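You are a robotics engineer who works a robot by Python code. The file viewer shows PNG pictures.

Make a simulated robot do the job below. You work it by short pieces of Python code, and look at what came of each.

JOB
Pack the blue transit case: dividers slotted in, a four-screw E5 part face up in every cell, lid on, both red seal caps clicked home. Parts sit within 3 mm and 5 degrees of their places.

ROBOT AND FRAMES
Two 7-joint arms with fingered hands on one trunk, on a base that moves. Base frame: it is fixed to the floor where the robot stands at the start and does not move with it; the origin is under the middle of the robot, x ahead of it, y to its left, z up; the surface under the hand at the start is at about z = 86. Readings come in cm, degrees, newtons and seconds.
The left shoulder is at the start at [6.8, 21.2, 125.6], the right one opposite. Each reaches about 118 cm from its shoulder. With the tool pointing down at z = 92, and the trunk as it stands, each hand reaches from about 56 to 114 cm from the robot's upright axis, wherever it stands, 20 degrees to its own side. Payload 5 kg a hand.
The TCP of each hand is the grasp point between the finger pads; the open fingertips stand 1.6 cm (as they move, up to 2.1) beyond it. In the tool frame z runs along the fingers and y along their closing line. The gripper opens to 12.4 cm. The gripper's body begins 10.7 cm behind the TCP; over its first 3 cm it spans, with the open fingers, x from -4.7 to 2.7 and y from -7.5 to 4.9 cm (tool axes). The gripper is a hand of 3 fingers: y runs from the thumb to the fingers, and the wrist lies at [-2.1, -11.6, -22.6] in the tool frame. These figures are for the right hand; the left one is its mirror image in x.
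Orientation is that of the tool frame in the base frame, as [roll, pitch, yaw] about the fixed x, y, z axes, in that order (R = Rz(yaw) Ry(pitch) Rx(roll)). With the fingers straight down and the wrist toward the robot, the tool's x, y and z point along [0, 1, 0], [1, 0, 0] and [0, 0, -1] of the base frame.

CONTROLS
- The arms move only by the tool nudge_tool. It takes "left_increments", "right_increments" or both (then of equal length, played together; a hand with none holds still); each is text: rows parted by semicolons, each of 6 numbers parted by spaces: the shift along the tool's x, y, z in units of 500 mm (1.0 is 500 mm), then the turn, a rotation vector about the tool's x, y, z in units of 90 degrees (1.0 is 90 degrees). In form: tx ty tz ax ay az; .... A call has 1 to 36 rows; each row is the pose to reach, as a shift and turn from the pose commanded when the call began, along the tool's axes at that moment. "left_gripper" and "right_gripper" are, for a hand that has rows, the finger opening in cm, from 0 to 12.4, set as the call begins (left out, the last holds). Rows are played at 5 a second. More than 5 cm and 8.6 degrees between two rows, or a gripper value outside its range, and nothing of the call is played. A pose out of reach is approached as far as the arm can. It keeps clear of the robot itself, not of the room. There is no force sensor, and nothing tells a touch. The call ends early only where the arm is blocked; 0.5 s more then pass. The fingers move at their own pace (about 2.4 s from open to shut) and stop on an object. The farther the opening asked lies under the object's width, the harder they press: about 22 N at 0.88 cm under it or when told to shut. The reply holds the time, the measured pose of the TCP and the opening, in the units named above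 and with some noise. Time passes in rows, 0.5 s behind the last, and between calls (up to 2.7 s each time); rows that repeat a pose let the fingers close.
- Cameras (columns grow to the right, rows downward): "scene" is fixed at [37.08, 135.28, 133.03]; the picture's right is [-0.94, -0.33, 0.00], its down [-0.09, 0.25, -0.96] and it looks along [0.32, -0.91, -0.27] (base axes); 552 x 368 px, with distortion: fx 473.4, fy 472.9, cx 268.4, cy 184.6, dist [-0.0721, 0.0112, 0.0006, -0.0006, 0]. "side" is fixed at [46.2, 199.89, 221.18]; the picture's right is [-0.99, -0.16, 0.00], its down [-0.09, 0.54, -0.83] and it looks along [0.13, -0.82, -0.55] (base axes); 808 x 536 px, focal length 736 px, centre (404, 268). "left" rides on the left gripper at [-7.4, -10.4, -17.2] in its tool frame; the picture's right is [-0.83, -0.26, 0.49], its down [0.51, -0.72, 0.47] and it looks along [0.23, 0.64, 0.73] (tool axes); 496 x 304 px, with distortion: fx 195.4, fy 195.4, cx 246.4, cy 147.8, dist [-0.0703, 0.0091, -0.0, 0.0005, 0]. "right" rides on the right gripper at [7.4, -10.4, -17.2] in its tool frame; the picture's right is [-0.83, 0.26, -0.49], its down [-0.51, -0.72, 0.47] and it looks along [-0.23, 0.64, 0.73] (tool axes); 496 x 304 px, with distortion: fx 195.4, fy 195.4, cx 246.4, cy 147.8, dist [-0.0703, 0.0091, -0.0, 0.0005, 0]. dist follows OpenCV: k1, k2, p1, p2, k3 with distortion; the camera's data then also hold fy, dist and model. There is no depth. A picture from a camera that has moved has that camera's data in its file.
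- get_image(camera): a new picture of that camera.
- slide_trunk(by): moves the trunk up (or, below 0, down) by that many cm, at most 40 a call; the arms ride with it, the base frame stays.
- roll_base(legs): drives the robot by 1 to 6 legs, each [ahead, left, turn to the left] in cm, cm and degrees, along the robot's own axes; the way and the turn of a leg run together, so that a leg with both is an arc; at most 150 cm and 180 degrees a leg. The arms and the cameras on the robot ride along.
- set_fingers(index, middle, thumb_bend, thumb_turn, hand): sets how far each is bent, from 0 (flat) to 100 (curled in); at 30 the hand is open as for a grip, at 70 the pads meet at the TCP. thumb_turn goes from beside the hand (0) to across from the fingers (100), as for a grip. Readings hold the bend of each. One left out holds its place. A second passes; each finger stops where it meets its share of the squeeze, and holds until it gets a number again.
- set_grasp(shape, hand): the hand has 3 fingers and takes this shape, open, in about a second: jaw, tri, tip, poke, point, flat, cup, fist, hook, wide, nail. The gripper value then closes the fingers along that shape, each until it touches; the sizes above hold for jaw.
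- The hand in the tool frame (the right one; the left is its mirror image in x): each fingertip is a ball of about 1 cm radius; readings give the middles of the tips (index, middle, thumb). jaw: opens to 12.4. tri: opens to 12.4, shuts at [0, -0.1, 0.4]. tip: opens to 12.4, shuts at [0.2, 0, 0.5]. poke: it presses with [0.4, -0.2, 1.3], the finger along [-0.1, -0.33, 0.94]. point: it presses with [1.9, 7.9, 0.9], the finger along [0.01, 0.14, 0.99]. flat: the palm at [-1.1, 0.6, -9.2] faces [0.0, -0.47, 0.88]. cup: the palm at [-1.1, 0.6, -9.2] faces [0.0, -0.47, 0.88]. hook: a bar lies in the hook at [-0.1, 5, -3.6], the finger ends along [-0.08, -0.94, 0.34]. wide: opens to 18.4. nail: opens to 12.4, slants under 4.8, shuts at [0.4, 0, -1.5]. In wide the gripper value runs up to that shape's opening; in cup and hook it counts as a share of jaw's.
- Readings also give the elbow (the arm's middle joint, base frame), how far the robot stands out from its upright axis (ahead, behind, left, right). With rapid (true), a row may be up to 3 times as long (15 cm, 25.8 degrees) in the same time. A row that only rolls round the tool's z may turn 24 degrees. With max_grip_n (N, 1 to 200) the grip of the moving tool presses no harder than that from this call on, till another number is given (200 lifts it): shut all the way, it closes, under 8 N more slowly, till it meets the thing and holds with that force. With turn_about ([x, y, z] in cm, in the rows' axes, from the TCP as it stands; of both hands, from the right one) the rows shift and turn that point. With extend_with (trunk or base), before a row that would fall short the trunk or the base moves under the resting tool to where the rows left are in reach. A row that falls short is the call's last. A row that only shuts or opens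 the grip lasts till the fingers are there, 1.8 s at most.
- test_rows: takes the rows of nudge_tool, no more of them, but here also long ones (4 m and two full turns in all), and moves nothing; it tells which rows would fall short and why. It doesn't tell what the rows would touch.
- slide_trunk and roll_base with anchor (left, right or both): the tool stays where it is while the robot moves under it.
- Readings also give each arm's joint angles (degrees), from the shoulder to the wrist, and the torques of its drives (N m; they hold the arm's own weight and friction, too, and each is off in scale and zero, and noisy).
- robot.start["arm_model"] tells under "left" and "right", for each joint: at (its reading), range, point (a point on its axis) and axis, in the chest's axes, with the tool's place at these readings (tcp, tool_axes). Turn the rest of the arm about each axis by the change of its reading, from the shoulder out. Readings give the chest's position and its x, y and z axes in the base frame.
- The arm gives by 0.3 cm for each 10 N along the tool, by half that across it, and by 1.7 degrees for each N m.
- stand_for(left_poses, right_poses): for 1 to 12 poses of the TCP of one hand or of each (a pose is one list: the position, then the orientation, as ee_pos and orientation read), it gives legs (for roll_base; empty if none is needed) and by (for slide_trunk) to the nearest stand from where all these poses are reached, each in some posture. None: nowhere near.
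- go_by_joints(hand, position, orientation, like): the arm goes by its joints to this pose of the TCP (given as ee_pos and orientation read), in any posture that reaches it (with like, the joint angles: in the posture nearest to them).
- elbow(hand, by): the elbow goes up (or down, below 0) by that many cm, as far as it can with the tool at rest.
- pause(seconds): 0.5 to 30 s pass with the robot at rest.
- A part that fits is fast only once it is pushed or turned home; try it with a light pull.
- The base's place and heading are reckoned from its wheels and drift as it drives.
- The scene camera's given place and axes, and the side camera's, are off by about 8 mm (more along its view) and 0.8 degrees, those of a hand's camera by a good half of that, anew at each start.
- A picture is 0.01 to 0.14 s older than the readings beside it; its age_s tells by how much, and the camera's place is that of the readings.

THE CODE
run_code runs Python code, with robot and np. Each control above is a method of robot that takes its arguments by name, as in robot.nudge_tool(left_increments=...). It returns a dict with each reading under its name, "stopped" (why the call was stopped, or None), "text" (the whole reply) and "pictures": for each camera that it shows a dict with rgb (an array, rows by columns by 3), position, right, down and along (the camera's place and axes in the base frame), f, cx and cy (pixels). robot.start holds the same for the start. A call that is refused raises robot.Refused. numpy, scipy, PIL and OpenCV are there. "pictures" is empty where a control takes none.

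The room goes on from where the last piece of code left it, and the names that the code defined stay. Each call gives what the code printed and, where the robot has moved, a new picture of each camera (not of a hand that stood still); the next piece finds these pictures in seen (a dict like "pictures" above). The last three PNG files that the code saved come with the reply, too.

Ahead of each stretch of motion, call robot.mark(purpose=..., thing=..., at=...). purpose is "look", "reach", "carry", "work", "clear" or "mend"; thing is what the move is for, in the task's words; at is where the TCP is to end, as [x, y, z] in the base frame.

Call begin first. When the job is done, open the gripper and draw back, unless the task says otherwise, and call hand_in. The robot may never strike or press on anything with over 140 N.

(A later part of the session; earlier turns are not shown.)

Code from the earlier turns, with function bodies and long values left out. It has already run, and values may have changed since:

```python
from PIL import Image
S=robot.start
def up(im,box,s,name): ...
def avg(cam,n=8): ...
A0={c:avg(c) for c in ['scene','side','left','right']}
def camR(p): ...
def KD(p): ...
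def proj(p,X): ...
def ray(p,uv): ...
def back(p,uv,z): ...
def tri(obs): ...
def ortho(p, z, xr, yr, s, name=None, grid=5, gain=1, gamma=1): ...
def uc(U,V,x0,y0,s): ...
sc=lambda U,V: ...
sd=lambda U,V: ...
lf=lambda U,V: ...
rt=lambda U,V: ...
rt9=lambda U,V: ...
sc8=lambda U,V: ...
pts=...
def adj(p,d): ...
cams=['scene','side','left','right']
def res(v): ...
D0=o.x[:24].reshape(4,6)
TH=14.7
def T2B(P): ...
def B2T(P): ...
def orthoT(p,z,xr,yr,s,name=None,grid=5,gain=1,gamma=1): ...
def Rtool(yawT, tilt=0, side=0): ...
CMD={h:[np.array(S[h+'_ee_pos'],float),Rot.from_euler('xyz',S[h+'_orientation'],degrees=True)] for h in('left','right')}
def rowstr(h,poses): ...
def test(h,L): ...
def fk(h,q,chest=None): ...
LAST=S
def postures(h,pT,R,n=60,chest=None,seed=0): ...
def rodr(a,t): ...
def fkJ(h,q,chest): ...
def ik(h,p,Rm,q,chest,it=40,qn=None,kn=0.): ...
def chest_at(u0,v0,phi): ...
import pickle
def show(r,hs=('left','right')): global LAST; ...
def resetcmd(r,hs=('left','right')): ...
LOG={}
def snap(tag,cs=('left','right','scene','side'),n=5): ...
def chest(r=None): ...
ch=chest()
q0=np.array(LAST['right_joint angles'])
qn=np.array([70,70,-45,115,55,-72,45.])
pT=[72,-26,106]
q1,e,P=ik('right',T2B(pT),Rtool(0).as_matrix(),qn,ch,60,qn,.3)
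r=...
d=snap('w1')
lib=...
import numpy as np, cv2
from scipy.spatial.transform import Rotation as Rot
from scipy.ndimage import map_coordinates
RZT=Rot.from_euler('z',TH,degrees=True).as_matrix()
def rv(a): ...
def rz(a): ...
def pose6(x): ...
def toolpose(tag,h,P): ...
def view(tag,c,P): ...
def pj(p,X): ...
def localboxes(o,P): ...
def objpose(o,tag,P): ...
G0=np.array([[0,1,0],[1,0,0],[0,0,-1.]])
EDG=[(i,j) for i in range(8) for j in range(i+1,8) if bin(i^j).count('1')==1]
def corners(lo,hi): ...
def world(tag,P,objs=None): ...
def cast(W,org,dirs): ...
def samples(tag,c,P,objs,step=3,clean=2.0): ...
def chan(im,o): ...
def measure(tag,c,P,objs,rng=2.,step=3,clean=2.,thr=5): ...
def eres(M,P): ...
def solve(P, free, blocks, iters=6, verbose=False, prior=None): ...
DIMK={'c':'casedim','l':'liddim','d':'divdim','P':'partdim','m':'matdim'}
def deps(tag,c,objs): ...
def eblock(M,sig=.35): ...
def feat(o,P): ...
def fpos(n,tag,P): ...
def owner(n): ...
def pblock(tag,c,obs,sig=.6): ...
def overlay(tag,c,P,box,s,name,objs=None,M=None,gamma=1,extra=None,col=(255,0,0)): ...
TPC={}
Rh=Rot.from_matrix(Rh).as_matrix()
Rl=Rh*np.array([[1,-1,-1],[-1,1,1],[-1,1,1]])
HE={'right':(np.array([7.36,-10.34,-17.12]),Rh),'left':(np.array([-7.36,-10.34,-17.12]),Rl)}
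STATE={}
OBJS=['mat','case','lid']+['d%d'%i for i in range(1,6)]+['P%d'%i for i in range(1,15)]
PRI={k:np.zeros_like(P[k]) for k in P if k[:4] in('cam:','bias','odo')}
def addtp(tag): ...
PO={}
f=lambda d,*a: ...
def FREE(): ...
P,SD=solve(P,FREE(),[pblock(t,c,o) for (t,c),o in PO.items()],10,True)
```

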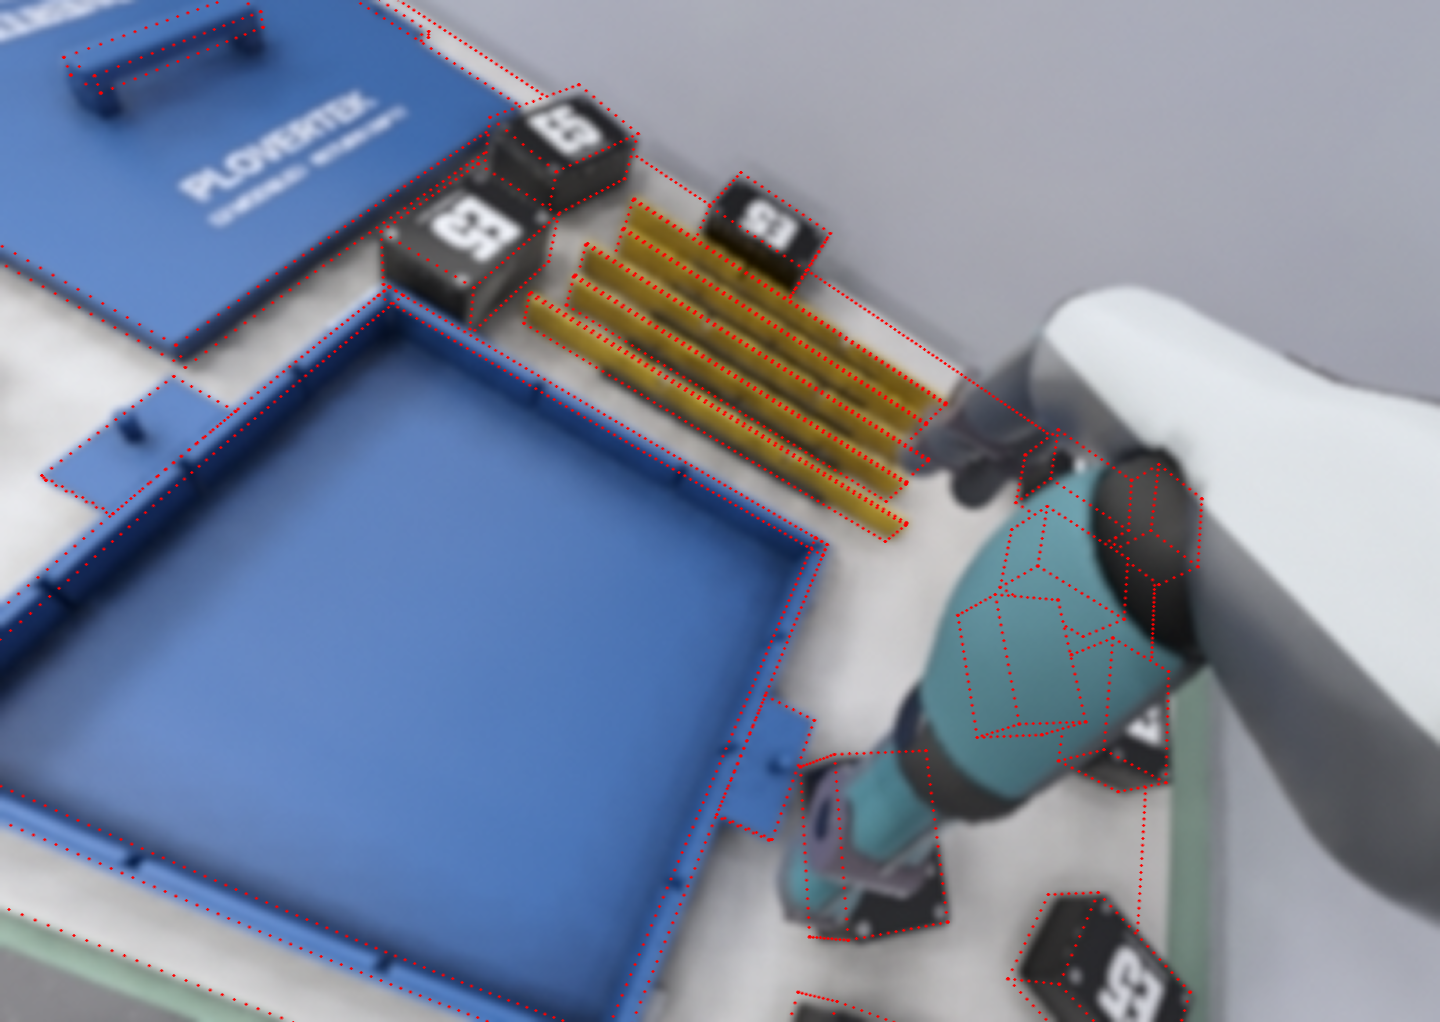

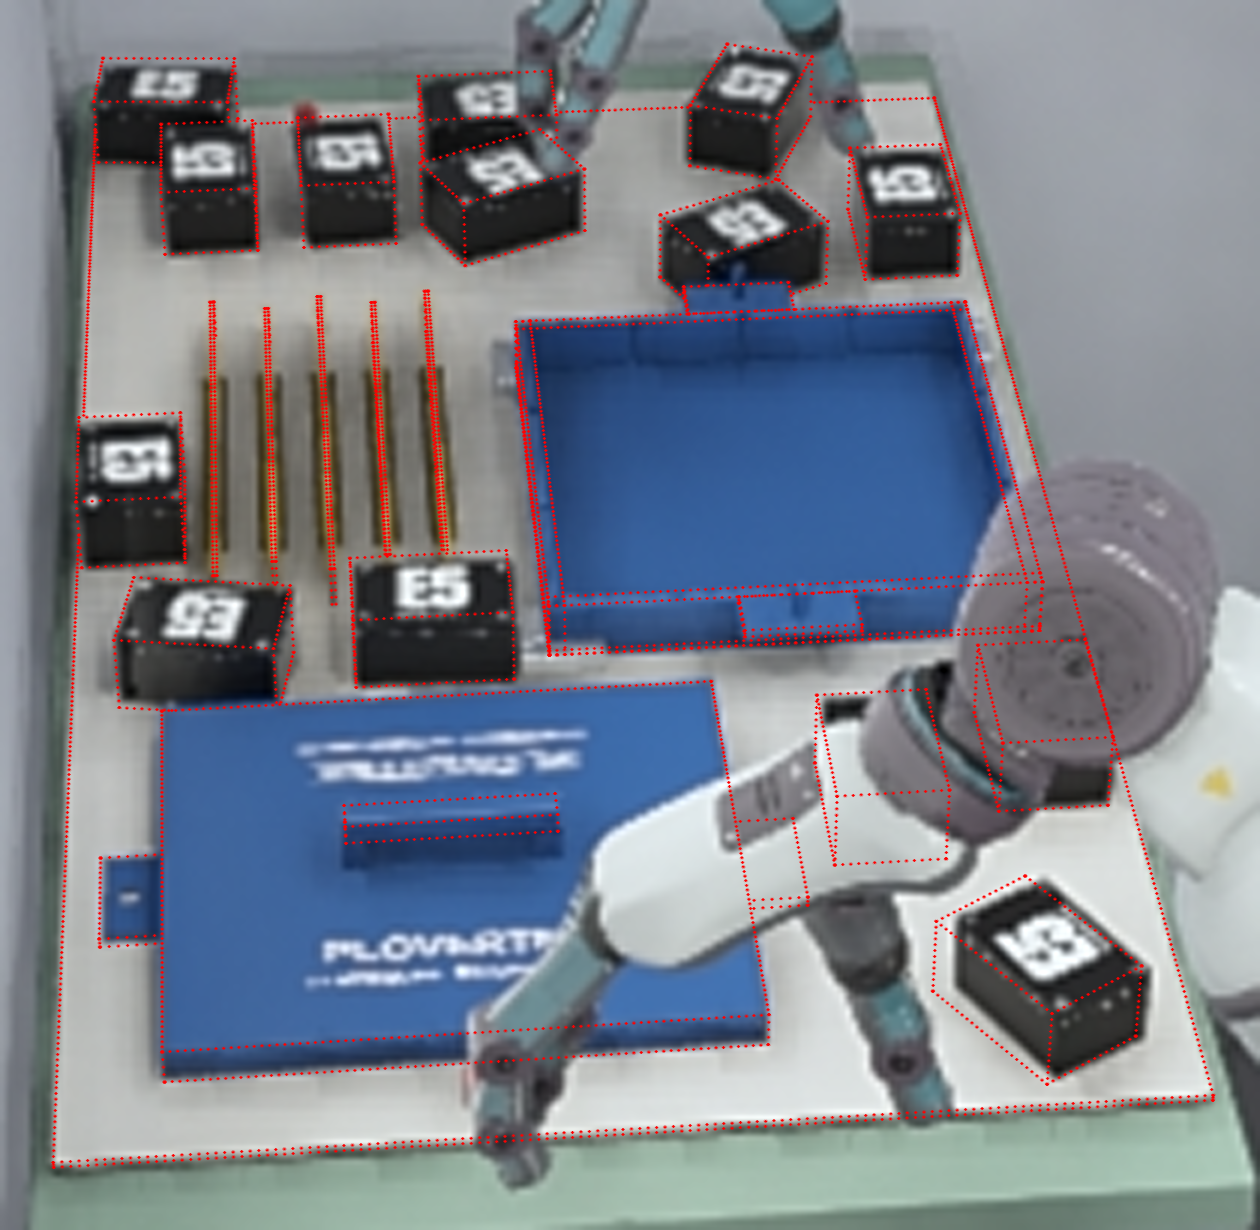

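```python
lib2=r'''
PALM=np.array([(284,110),(303,94),(327,96),(368,118),(402,131),(455,156),(500,148),(500,310),(410,310),(392,277),(347,250),(326,208),(296,170),(296,145)])
def tipsT(tag,h,P):
    p,R=toolpose(tag,h,P); return p+np.array(next(iter(LOG[tag].values()))['read'][h+'_fingertips'])@R.T
def capsule(m,a,ra,b,rb):
    for t in np.linspace(0,1,25): cv2.circle(m,tuple(int(x) for x in np.clip(np.array(a)*(1-t)+np.array(b)*t,-3000,3000)),int(min(ra*(1-t)+rb*t,800)),1,-1)
def handmask(tag,c,P):
    v=view(tag,c,P); m=np.zeros(v['rgb'].shape[:2],np.uint8); rd=v['read']
    if c in HE:
        f=(lambda q:np.array(q)) if c=='right' else (lambda q:np.array(q)*[-1,1]+[475,-20])
        cv2.fillPoly(m,[f(PALM).astype(np.int32)],1); t=pj(v,tipsT(tag,c,P))
        capsule(m,f((298,184)),42,t[2],17); capsule(m,f((297,124)),22,t[0],14); capsule(m,f((310,140)),22,t[1],14)
    for h in HE:
        if h==c: continue
        _,_,J,_=fkJ(h,rd[h+'_joint angles'],chest(rd)); J=J@RZT; p,R=toolpose(tag,h,P); sx=1 if h=='right' else -1
        tl=lambda q:p+R@(np.array(q)*[sx,1,1]); tp=tipsT(tag,h,P)
        for a,ra,b,rb in [(J[1],9,J[3],8),(J[3],8,(J[3]+J[5])/2,11),((J[3]+J[5])/2,11,J[5],8),(J[5],8,tl((-1,2.5,-11)),4.5),(tl((-1,2.5,-11)),4,tp[:2].mean(0)+R@[0,1.3,-3],3),(tp[:2].mean(0)+R@[0,1.3,-3],3,tp[:2].mean(0),2.3),(tl((0,-3,-12)),4,tp[2],1.8),(tl((7.4,-10.4,-17.2)),3.5,J[5],4)]:
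            for t in np.linspace(0,1,20):
                X=a*(1-t)+b*t; cc=v['R']@(X-v['position'])
                if cc[2]>3 and np.hypot(*cc[:2])<2*cc[2]: cv2.circle(m,tuple(int(x) for x in pj(v,X)),int((ra*(1-t)+rb*t)*v['f']/cc[2]*(1+.3*(cc[0]**2+cc[1]**2)/cc[2]**2)),1,-1)
    return m
def useedge(o,bi,i,j,tag):
    top=(i&4) and (j&4); vert=(i^j)==4
    if o=='case': return bool(top) or (vert and bi<2)
    if o=='lid': return bi<3 and bool(top or vert)
    if o=='mat': return False
    if o[0]=='d': return bool(top or vert) or '@' in (STATE.get(tag,{}).get(o) or '')
    return True
'''
exec(lib2)
P['P1']=np.array([63,29.7,90.8,27,0,0.])
for i in range(1,15): P['P%d'%i][2]=90.75
P['mat'][1]=-11.5; P['matdim'][1]=47
VIEWS=[('start',c) for c in cams]+[('stand','right'),('stand','left'),('stand','side'),('w1','right')]
def FREE():
    F={'odo':[.5,.5,.5],'casedim':[.3,.3,.2,0,0,.3,.3,0,0,.3,.3],'liddim':[.3,.3,.2,.2,.2,.3,.3,0,0,0],'divdim':[.3,.3,0,0],'partdim':[.2,.2,.3],'matdim':[1,0],'mat':[1,1,1,1,0,0],'case':[1,1,1,1,0,0],'lid':[1,1,1,1,0,0],'capL':[1,1,1],'capR':[1,1,1]}
    for i in range(5): F['d%d'%(i+1)]=[1,1,1,1,0,0]
    for i in range(14): F['P%d'%(i+1)]=[1,1,1,5,0,0]
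    for c in cams: F['cam:'+c]=[.5,.5,.9,.5,.5,.5] if c not in HE else [.4,.4,.6,.35,.35,.35]; F['bias:'+c]=[.2]*4
    for k in P:
        if k[:3]=='tp:': F[k]=[.035]*3+[.07]*3
    return F
PN=['P%d'%i for i in range(1,15)]; DN=['d%d'%i for i in range(1,6)]
def cons(P):
    z=np.array([P[k][2]-P['partdim'][2]-P['mat'][2] for k in PN])/.03
    dz=np.array([P[k][2]-P['d1'][2] for k in DN[1:]])/.02
    return np.r_[z,dz,(P['lid'][2]-P['liddim'][2]-P['mat'][2])/.03]
CB=(cons,set(PN+DN+['mat','partdim','lid','liddim']))
for it in range(3):
    MS=[m for m in(measure(t,c,P,OBJS,rng=[2.5,2,1.5][it]) for t,c in VIEWS) if m]
    P,SD=solve(P,FREE(),[pblock(t,c,o,1.) for (t,c),o in PO.items()]+[eblock(m) for m in MS]+[CB],5)
print([(m['tag'],m['c'],len(m['uv']),eres(m,P).std().round(2)) for m in MS])
for k in P:
    if k in SD and k[:3]!='tp:': print(k,P[k],SD[k])
def ballpts(C,v,r=1.):
    out=[]
    for c in C:
        n=c-v['position']; n/=np.linalg.norm(n); a=np.cross(n,[0,0.3,1]); a/=np.linalg.norm(a); b=np.cross(n,a)
        out+=[c+r*(a*np.cos(t)+b*np.sin(t)) for t in np.linspace(0,6.28,24)]
    return out
overlay('w1','right',P,(0,20,400,304),3.6,'a.png',M=MS[-1],extra=ballpts(tipsT('w1','right',P),view('w1','right',P)))
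overlay('start','left',P,(180,0,496,304),4,'b.png',M=MS[2],extra=ballpts(tipsT('start','left',P),view('start','left',P)))
overlay('w1','scene',P,(110,70,350,300),5,'c.png',objs=[],extra=ballpts(np.r_[tipsT('w1','right',P),tipsT('w1','left',P)],view('w1','scene',P)))
```

```text
[('start', 'scene', 479, np.float64(0.22)), ('start', 'side', 365, np.float64(0.38)), ('start', 'left', 483, np.float64(0.24)), ('start', 'right', 395, np.float64(0.38)), ('stand', 'right', 367, np.float64(0.36)), ('stand', 'left', 24, np.float64(0.16)), ('stand', 'side', 355, np.float64(0.36)), ('w1', 'right', 435, np.float64(0.35))]
odo [-0.15  0.03  0.01] [0.08 0.12 0.07]
casedim [12.81 13.79  0.75  3.1   2.8   2.99  2.8   6.05  8.55 15.46  1.46] [0.02 0.03 0.01 0.   0.   0.01 0.01 0.   0.   0.08 0.11]
liddim [12.75 13.74  1.82  2.98  2.86  1.46 15.39  5.    0.8   2.8 ] [0.03 0.03 0.04 0.02 0.02 0.03 0.08 0.   0.   0.  ]
divdim [13.26 12.26  2.7   0.2 ] [0.04 0.04 0.   0.  ]
partdim [2.68 3.92 4.05] [0.01 0.01 0.02]
matdim [25.97 47.  ] [0.12 0.  ]
mat [ 81.94 -11.38  86.65  -0.39   0.     0.  ] [0.3  0.22 0.17 0.33 0.   0.  ]
case [ 71.07 -13.43  89.84  -0.15   0.     0.  ] [0.17 0.16 0.16 0.09 0.   0.  ]
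lid [89.69 17.87 88.47 89.98  0.    0.  ] [0.16 0.16 0.16 0.09 0.   0.  ]
capL [89.12 33.41 88.45] [0.19 0.2  0.22]
capR [ 94.79 -54.52  88.38] [0.28 0.41 0.34]
d1 [ 88.71 -18.4   89.33  -0.32   0.     0.  ] [0.17 0.17 0.17 0.11 0.   0.  ]
d2 [ 91.72 -18.47  89.33  -0.26   0.     0.  ] [0.17 0.17 0.17 0.14 0.   0.  ]
d3 [ 94.7  -18.44  89.33  -0.27   0.     0.  ] [0.17 0.17 0.17 0.13 0.   0.  ]
d4 [ 97.68 -18.5   89.33  -0.11   0.     0.  ] [0.17 0.17 0.17 0.15 0.   0.  ]
d5 [100.72 -18.41  89.33  -0.68   0.     0.  ] [0.17 0.17 0.17 0.14 0.   0.  ]
P1 [62.75 29.36 90.69 27.82  0.    0.  ] [0.16 0.18 0.17 0.36 0.   0.  ]
P2 [68.44 14.12 90.76 -1.22  0.    0.  ] [0.16 0.16 0.16 0.16 0.   0.  ]
P3 [60.32 10.89 90.83 -1.82  0.    0.  ] [0.16 0.16 0.17 0.33 0.   0.  ]
P4 [89.64 -0.59 90.67 88.2   0.    0.  ] [0.16 0.16 0.16 0.27 0.   0.  ]
P5 [101.18   0.44  90.7   77.65   0.     0.  ] [0.17 0.16 0.16 0.3  0.   0.  ]
P6 [104.97 -13.65  90.7    1.61   0.     0.  ] [0.17 0.17 0.16 0.3  0.   0.  ]
P7 [ 59.9  -38.98  90.71  -0.2    0.     0.  ] [0.18 0.18 0.17 0.36 0.   0.  ]
P8 [ 69.93 -35.54  90.69 -62.89   0.     0.  ] [0.18 0.18 0.17 0.36 0.   0.  ]
P9 [ 67.9  -51.74  90.7  -24.67   0.     0.  ] [0.19 0.19 0.17 0.43 0.   0.  ]
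P10 [ 83.54 -42.74  90.68 -64.83   0.     0.  ] [0.19 0.18 0.17 0.92 0.   0.  ]
P11 [ 83.69 -51.33  90.71  94.17   0.     0.  ] [0.19 0.19 0.17 0.56 0.   0.  ]
P12 [ 92.72 -45.29  90.72   4.37   0.     0.  ] [0.19 0.19 0.17 0.38 0.   0.  ]
P13 [100.66 -45.08  90.69   0.5    0.     0.  ] [0.19 0.19 0.17 0.37 0.   0.  ]
P14 [103.27 -54.29  90.63  80.29   0.     0.  ] [0.2  0.2  0.17 0.72 0.   0.  ]
cam:scene [-0.03 -0.03  0.12 -0.09 -0.96  0.12] [0.22 0.17 0.27 0.03 0.08 0.05]
bias:scene [ 0.14 -0.06 -0.03  0.  ] [0.07 0.05 0.05 0.2 ]
cam:side [ 0.   -0.22 -0.32  0.34 -0.48  0.56] [0.29 0.21 0.42 0.04 0.07 0.06]
bias:side [ 0.   -0.24 -0.09  0.  ] [0.2  0.05 0.04 0.2 ]
cam:left [ 0.47  0.32  0.75  0.2  -0.01 -0.08] [0.19 0.17 0.18 0.1  0.1  0.1 ]
bias:left [ 0.18 -0.18  0.04  0.  ] [0.08 0.07 0.07 0.2 ]
cam:right [ 0.12 -0.42 -0.85 -0.57  0.15 -0.1 ] [0.17 0.16 0.18 0.07 0.07 0.08]
bias:right [ 0.11 -0.18 -0.02  0.  ] [0.08 0.06 0.06 0.2 ]
at 7 s; pictures: a.png, b.png, c.png
```

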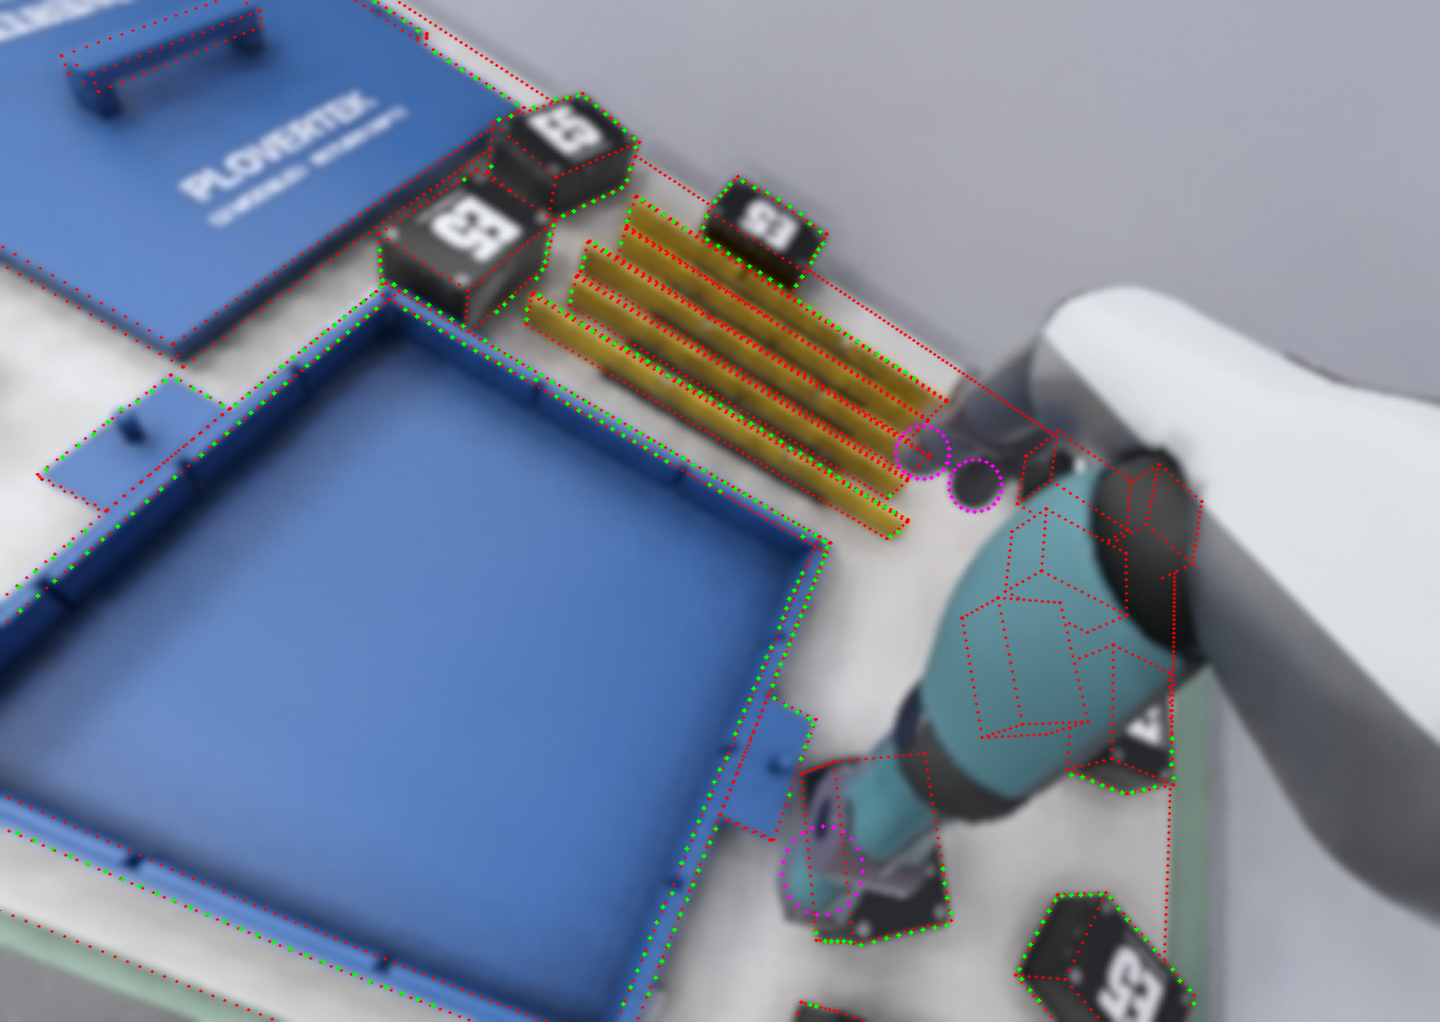

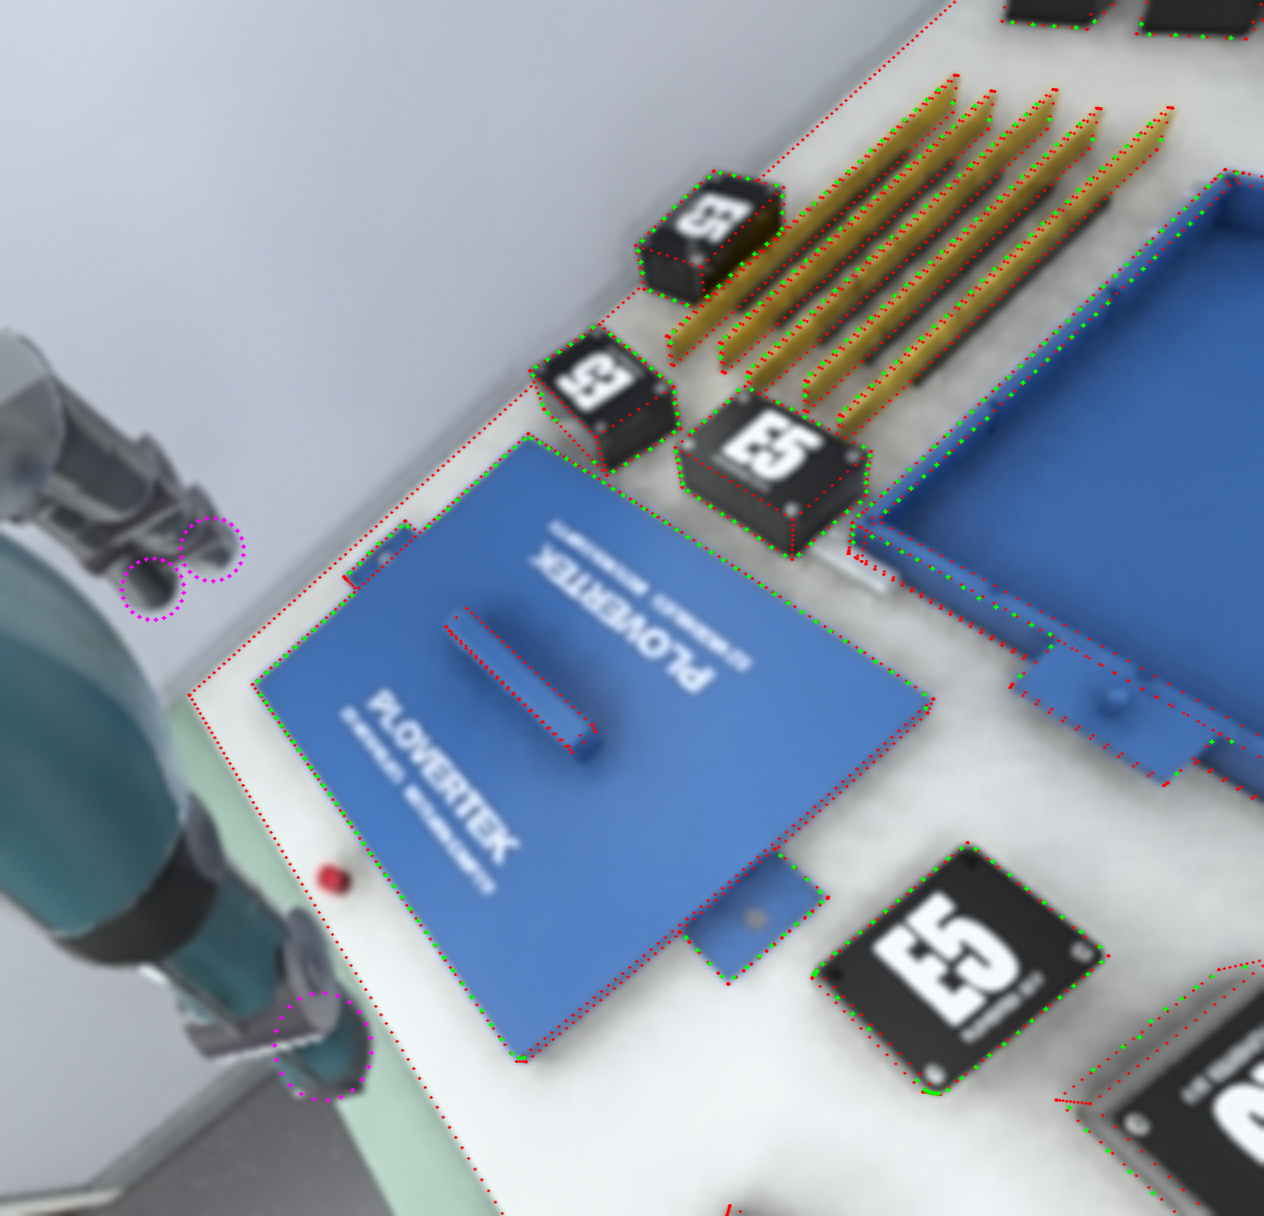

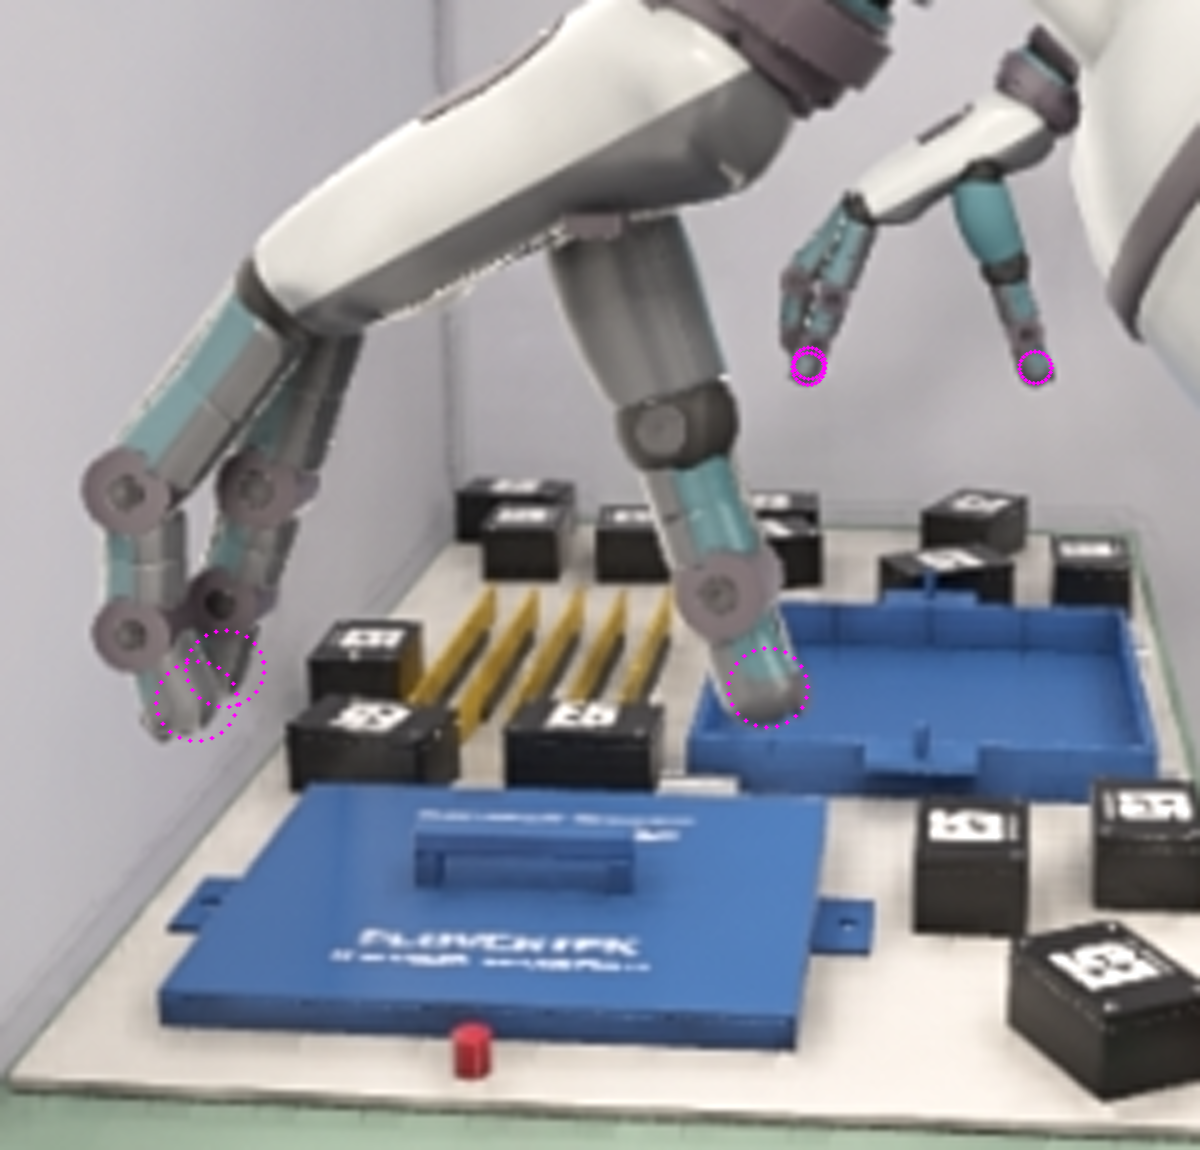

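```python
lib3=r'''
def cur(h): return B2T(CMD[h][0]),CMD[h][1]
def plan(h,W,vmax=20,acc=30,blend=3,n=None):
    # W: list of (posT, R or None[, speed limit on the leg to it]); rounded corners, eased speed
    p0,R0=cur(h); Q=[np.r_[p0,0,0,0]]; lim=[]; Rl=R0; K=.56
    for w in W:
        Rl=w[1] if len(w)>1 and w[1] is not None else Rl
        a=np.degrees((Rl*R0.inv()).as_rotvec()); pa=Q[-1][3:]/K; na=np.linalg.norm(a)
        if na>90 and np.linalg.norm(a*(1-360/na)-pa)<np.linalg.norm(a-pa): a=a*(1-360/na)
        Q.append(np.r_[w[0],K*a]); lim.append(w[2] if len(w)>2 else vmax)
    Q=np.array(Q); nr=lambda d:np.maximum(np.linalg.norm(d[...,:3],axis=-1),np.linalg.norm(d[...,3:],axis=-1))
    L=np.maximum(nr(np.diff(Q,axis=0)),1e-6); pts=[Q[0]]; V=[lim[0]]; t=np.linspace(0,1,30)[1:,None]; m=len(L)
    for i in range(m):
        if i<m-1:
            b0=min(blend,L[i]*.5); b1=min(blend,L[i+1]*.5); A=Q[i+1]+(Q[i]-Q[i+1])*b0/L[i]; B=Q[i+1]+(Q[i+2]-Q[i+1])*b1/L[i+1]
            pts+=list(pts[-1]*(1-t)+A*t); V+=[lim[i]]*29
            pts+=list((1-t)**2*A+2*t*(1-t)*Q[i+1]+t*t*B); V+=[min(max(lim[i],lim[i+1]),12)]*29
        else: pts+=list(pts[-1]*(1-t)+Q[-1]*t); V+=[lim[i]]*29
    pts=np.array(pts); V=np.array(V,float); ds=np.maximum(nr(np.diff(pts,axis=0)),1e-9); V[0]=V[-1]=min(1.5,V[-1],V[0])
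    for i in range(1,len(V)): V[i]=min(V[i],np.sqrt(V[i-1]**2+2*acc*ds[i-1]))
    for i in range(len(V)-2,-1,-1): V[i]=min(V[i],np.sqrt(V[i+1]**2+2*acc*.6*ds[i]))
    T=np.r_[0,np.cumsum(ds*2/(V[1:]+V[:-1]))]; n=max(n or 0,int(np.ceil(T[-1]/.2)),1)
    out=np.array([np.interp(np.arange(1,n+1)/n*T[-1],T,pts[:,k]) for k in range(6)]).T
    return [(T2B(q[:3]),Rot.from_rotvec(np.radians(q[3:]/K))*R0) for q in out]
def play(pl,grip=None,quiet=False,**kw):
    global LAST
    grip=grip or {}; n=max(len(v) for v in pl.values())
    pl={h:v+[v[-1]]*(n-len(v)) for h,v in pl.items()}
    for s in range(0,n,36):
        a={h+'_increments':rowstr(h,v[s:s+36]) for h,v in pl.items()}
        if s==0: a.update({h+'_gripper':float(g) for h,g in grip.items() if g is not None})
        r=robot.nudge_tool(**a,**kw)
        for h,v in pl.items(): CMD[h]=list(v[s:s+36][-1])
        LAST=r
        if r['stopped'] or 'short' in r['text']: print('!!!!',r['text']); break
    if not quiet: show(r,tuple(pl))
    return r
def move(h,W,g=None,hold=0,n=None,vmax=20,blend=3,**kw):
    p=plan(h,W,vmax=vmax,n=n,blend=blend); return play({h:p+[p[-1]]*hold},{h:g},**kw)
def grip(h,g,n=1,**kw): return play({h:[tuple(CMD[h])]*n},{h:g},**kw)
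def mark(purpose,thing,pT): robot.mark(purpose=purpose,thing=thing,at=[round(float(x),1) for x in T2B(pT)])
def shot(tag,cs=('left','right','scene','side'),n=4):
    d=snap(tag,cs,n); addtp(tag); STATE[tag]=dict(NOW); return d
'''
exec(lib3); NOW={}
mark('reach','first divider',[88.7,-18.4,89.6])
r=move('right',[((87,-19.5,99),Rtool(0)),((88.7,-18.4,94),None)],g=1.0,n=12,blend=5)
d=shot('d1h')
overlay('d1h','right',P,(60,60,400,304),4.2,'a.png',extra=ballpts(tipsT('d1h','right',P),view('d1h','right',P)))
overlay('d1h','scene',P,(170,120,290,230),10,'b.png',objs=[],extra=ballpts(tipsT('d1h','right',P),view('d1h','scene',P)))
overlay('d1h','side',P,(300,190,420,300),10,'c.png',objs=[],extra=ballpts(tipsT('d1h','right',P),view('d1h','side',P)))
```

```text
t 10.3 stopped None chest [9.9, 20.89, 126.48]
right T [ 88.46 -18.67  94.01] ori [179.9, 0.0, 104.6] gap 0.92 dcmd [-0.24 -0.27  0.01] [-0.  -0.1 -0.1]
   q [73.9, 58.2, -45.3, 102.6, 49.9, -70.6, 36.1] elbow [ 39. -43. 109.] tips [[0.82, 1.41, 0.45], [-1.61, 1.46, 0.52], [0.01, -1.53, 0.35]] tq [30.55, 19.33, 18.88, 6.46, -0.74, 1.49, 0.11]
at 10 s; pictures: scene, right, side, a.png, b.png, c.png
```

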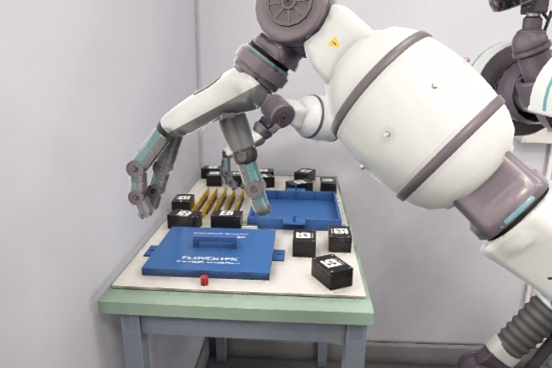

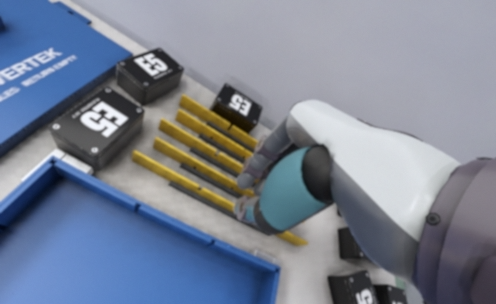

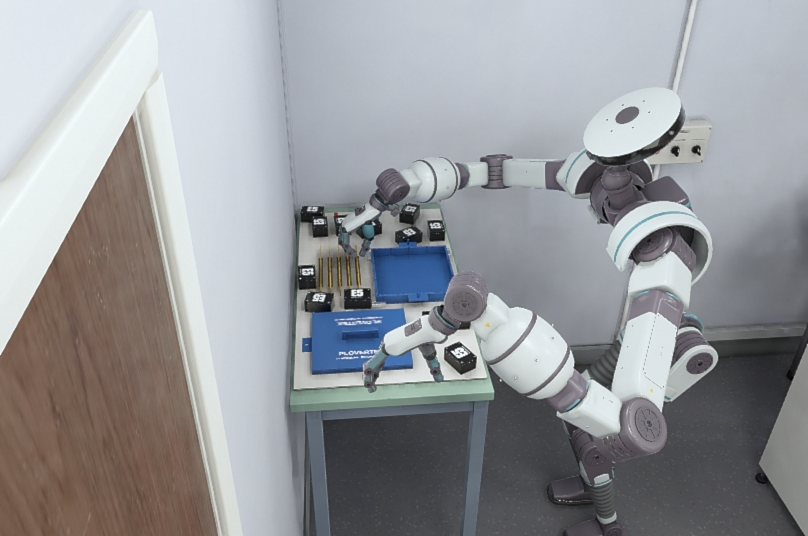

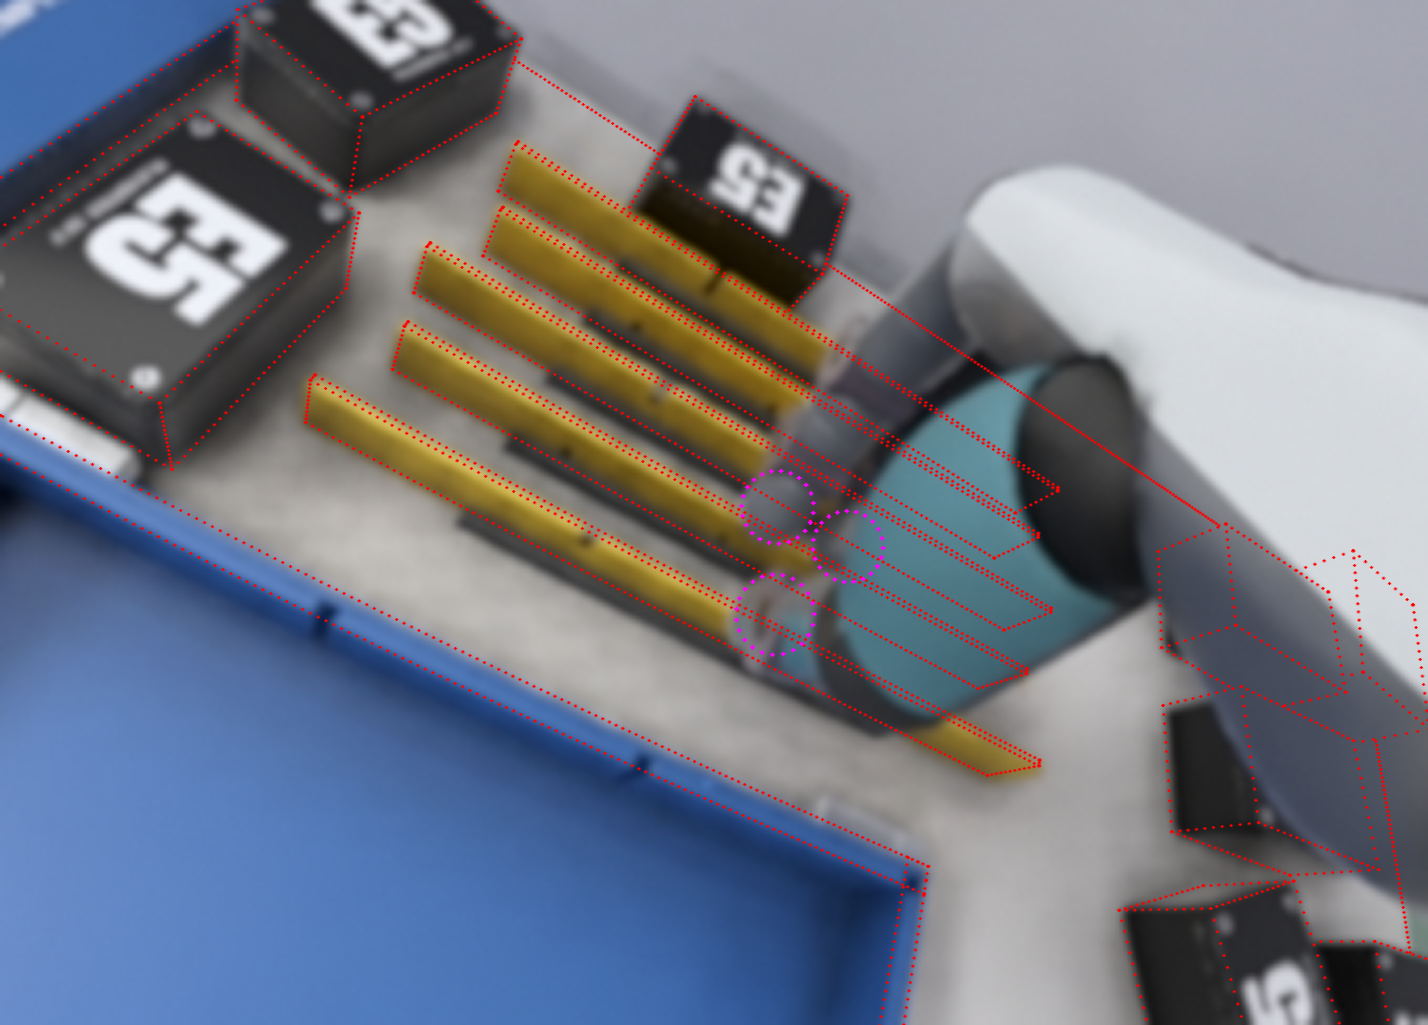

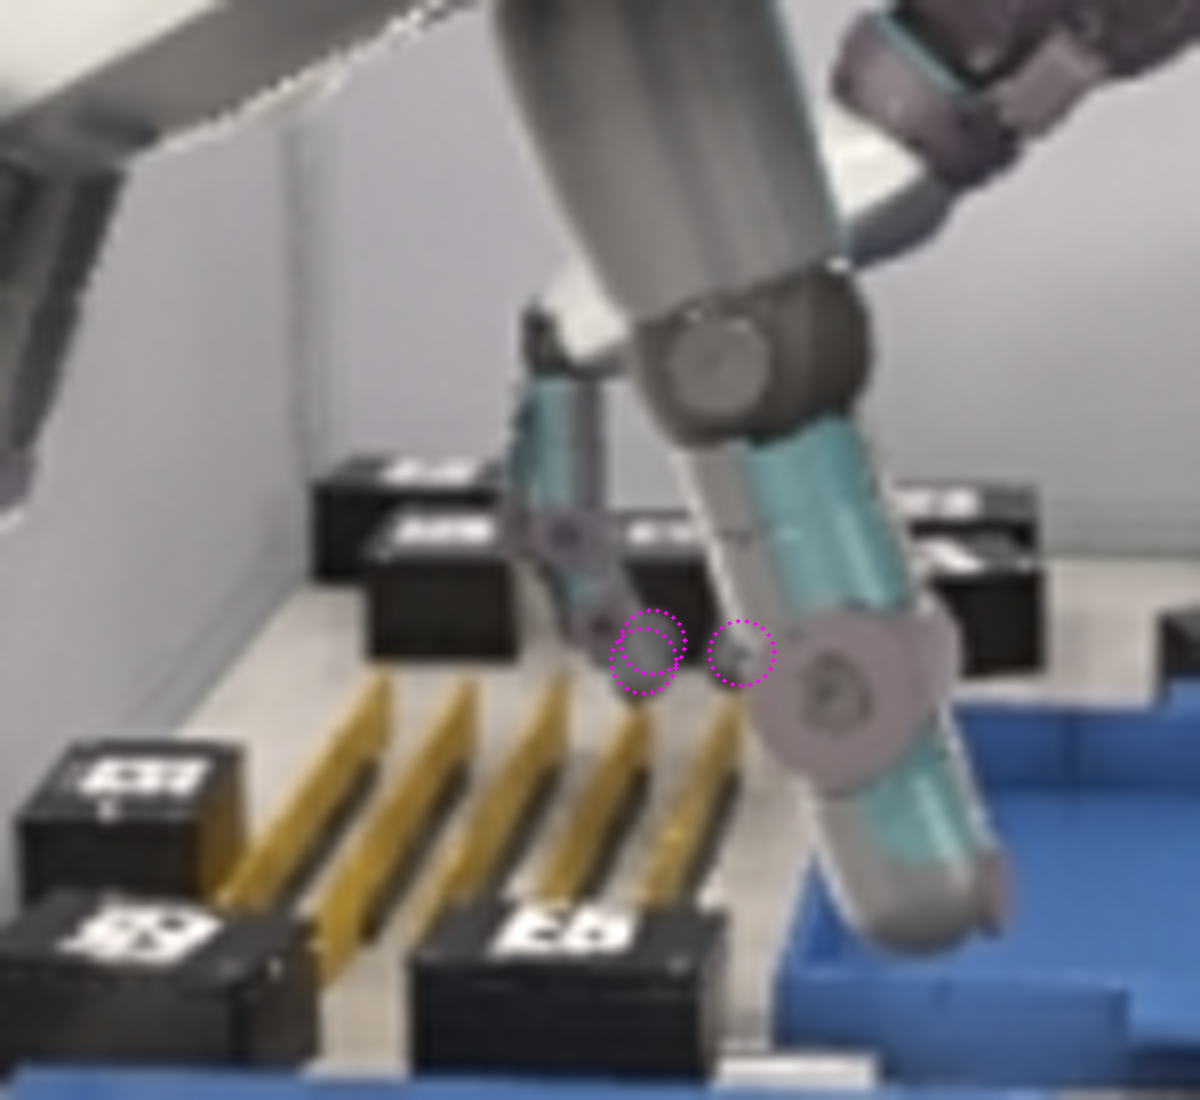

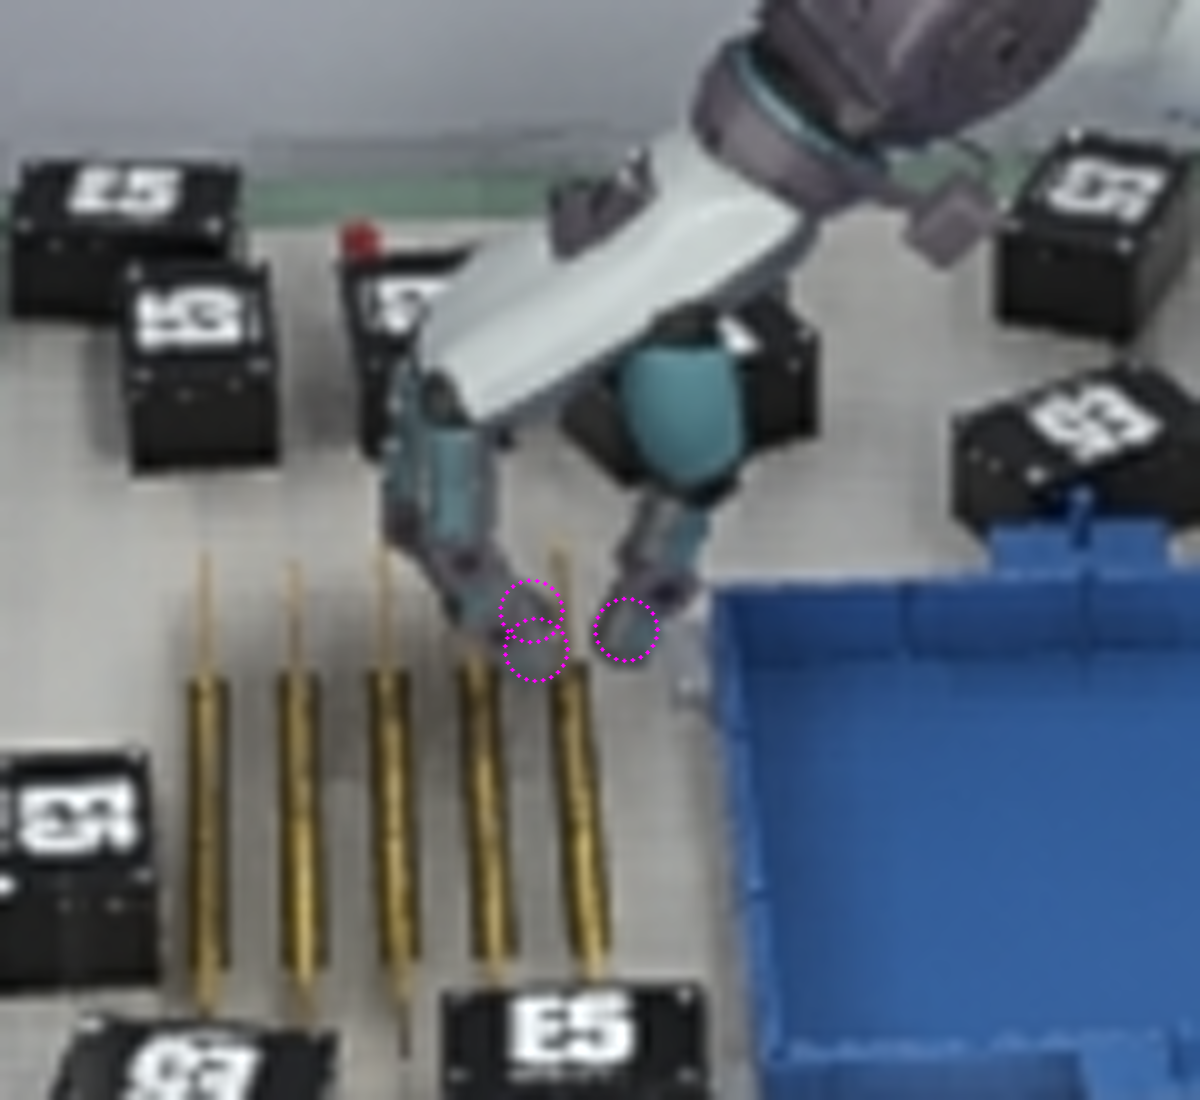

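```python
r=robot.set_grasp(shape='tip',hand='right'); show(r,('right',)); print(r['right_bend'])
r=move('right',[((88.9,-18.3,92.6),None)],g=1.0,n=6,vmax=5)
print(r['right_bend'])
d=shot('d1h2')
overlay('d1h2','right',P,(100,80,380,280),5,'a.png',objs=[],extra=ballpts(tipsT('d1h2','right',P),view('d1h2','right',P)))
overlay('d1h2','scene',P,(190,140,270,230),13,'b.png',objs=[],extra=ballpts(tipsT('d1h2','right',P),view('d1h2','scene',P)),gamma=.7)
overlay('d1h2','side',P,(315,215,395,295),14,'c.png',objs=[],extra=ballpts(tipsT('d1h2','right',P),view('d1h2','side',P)),gamma=.8)
```

```text
t 11.2 stopped None chest [9.89, 20.89, 126.48]
right T [ 88.47 -18.66  93.99] ori [179.9, 0.0, 104.6] gap 12.14 dcmd [-0.23 -0.26 -0.01] [-0.  -0.1 -0.1]
   q [73.9, 58.2, -45.3, 102.6, 49.9, -70.6, 36.1] elbow [ 39. -43. 109.] tips [[0.14, 7.03, 0.3], [-1.39, -0.37, -5.61], [-0.04, -7.13, 0.28]] tq [31.27, 19.06, 18.74, 6.35, -0.62, 1.52, -0.04]
[30.0, 92.0, 32.0, 97.0]
t 12.9 stopped None chest [9.84, 20.8, 126.61]
right T [ 88.86 -18.26  92.5 ] ori [179.9, 0.0, 104.6] gap 3.14 dcmd [-0.04  0.04 -0.1 ] [-0.  -0.1 -0.1]
   q [73.5, 57.6, -46.5, 101.6, 49.0, -69.2, 36.5] elbow [ 39. -42. 109.] tips [[0.24, 2.28, 0.45], [-1.35, -0.36, -5.78], [-0.02, -2.68, 0.37]] tq [31.92, 17.65, 19.63, 5.72, -0.49, 1.31, 0.02]
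[60.0, 93.0, 59.0, 100.0]
at 13 s; pictures: scene, right, side, a.png, b.png, c.png
```

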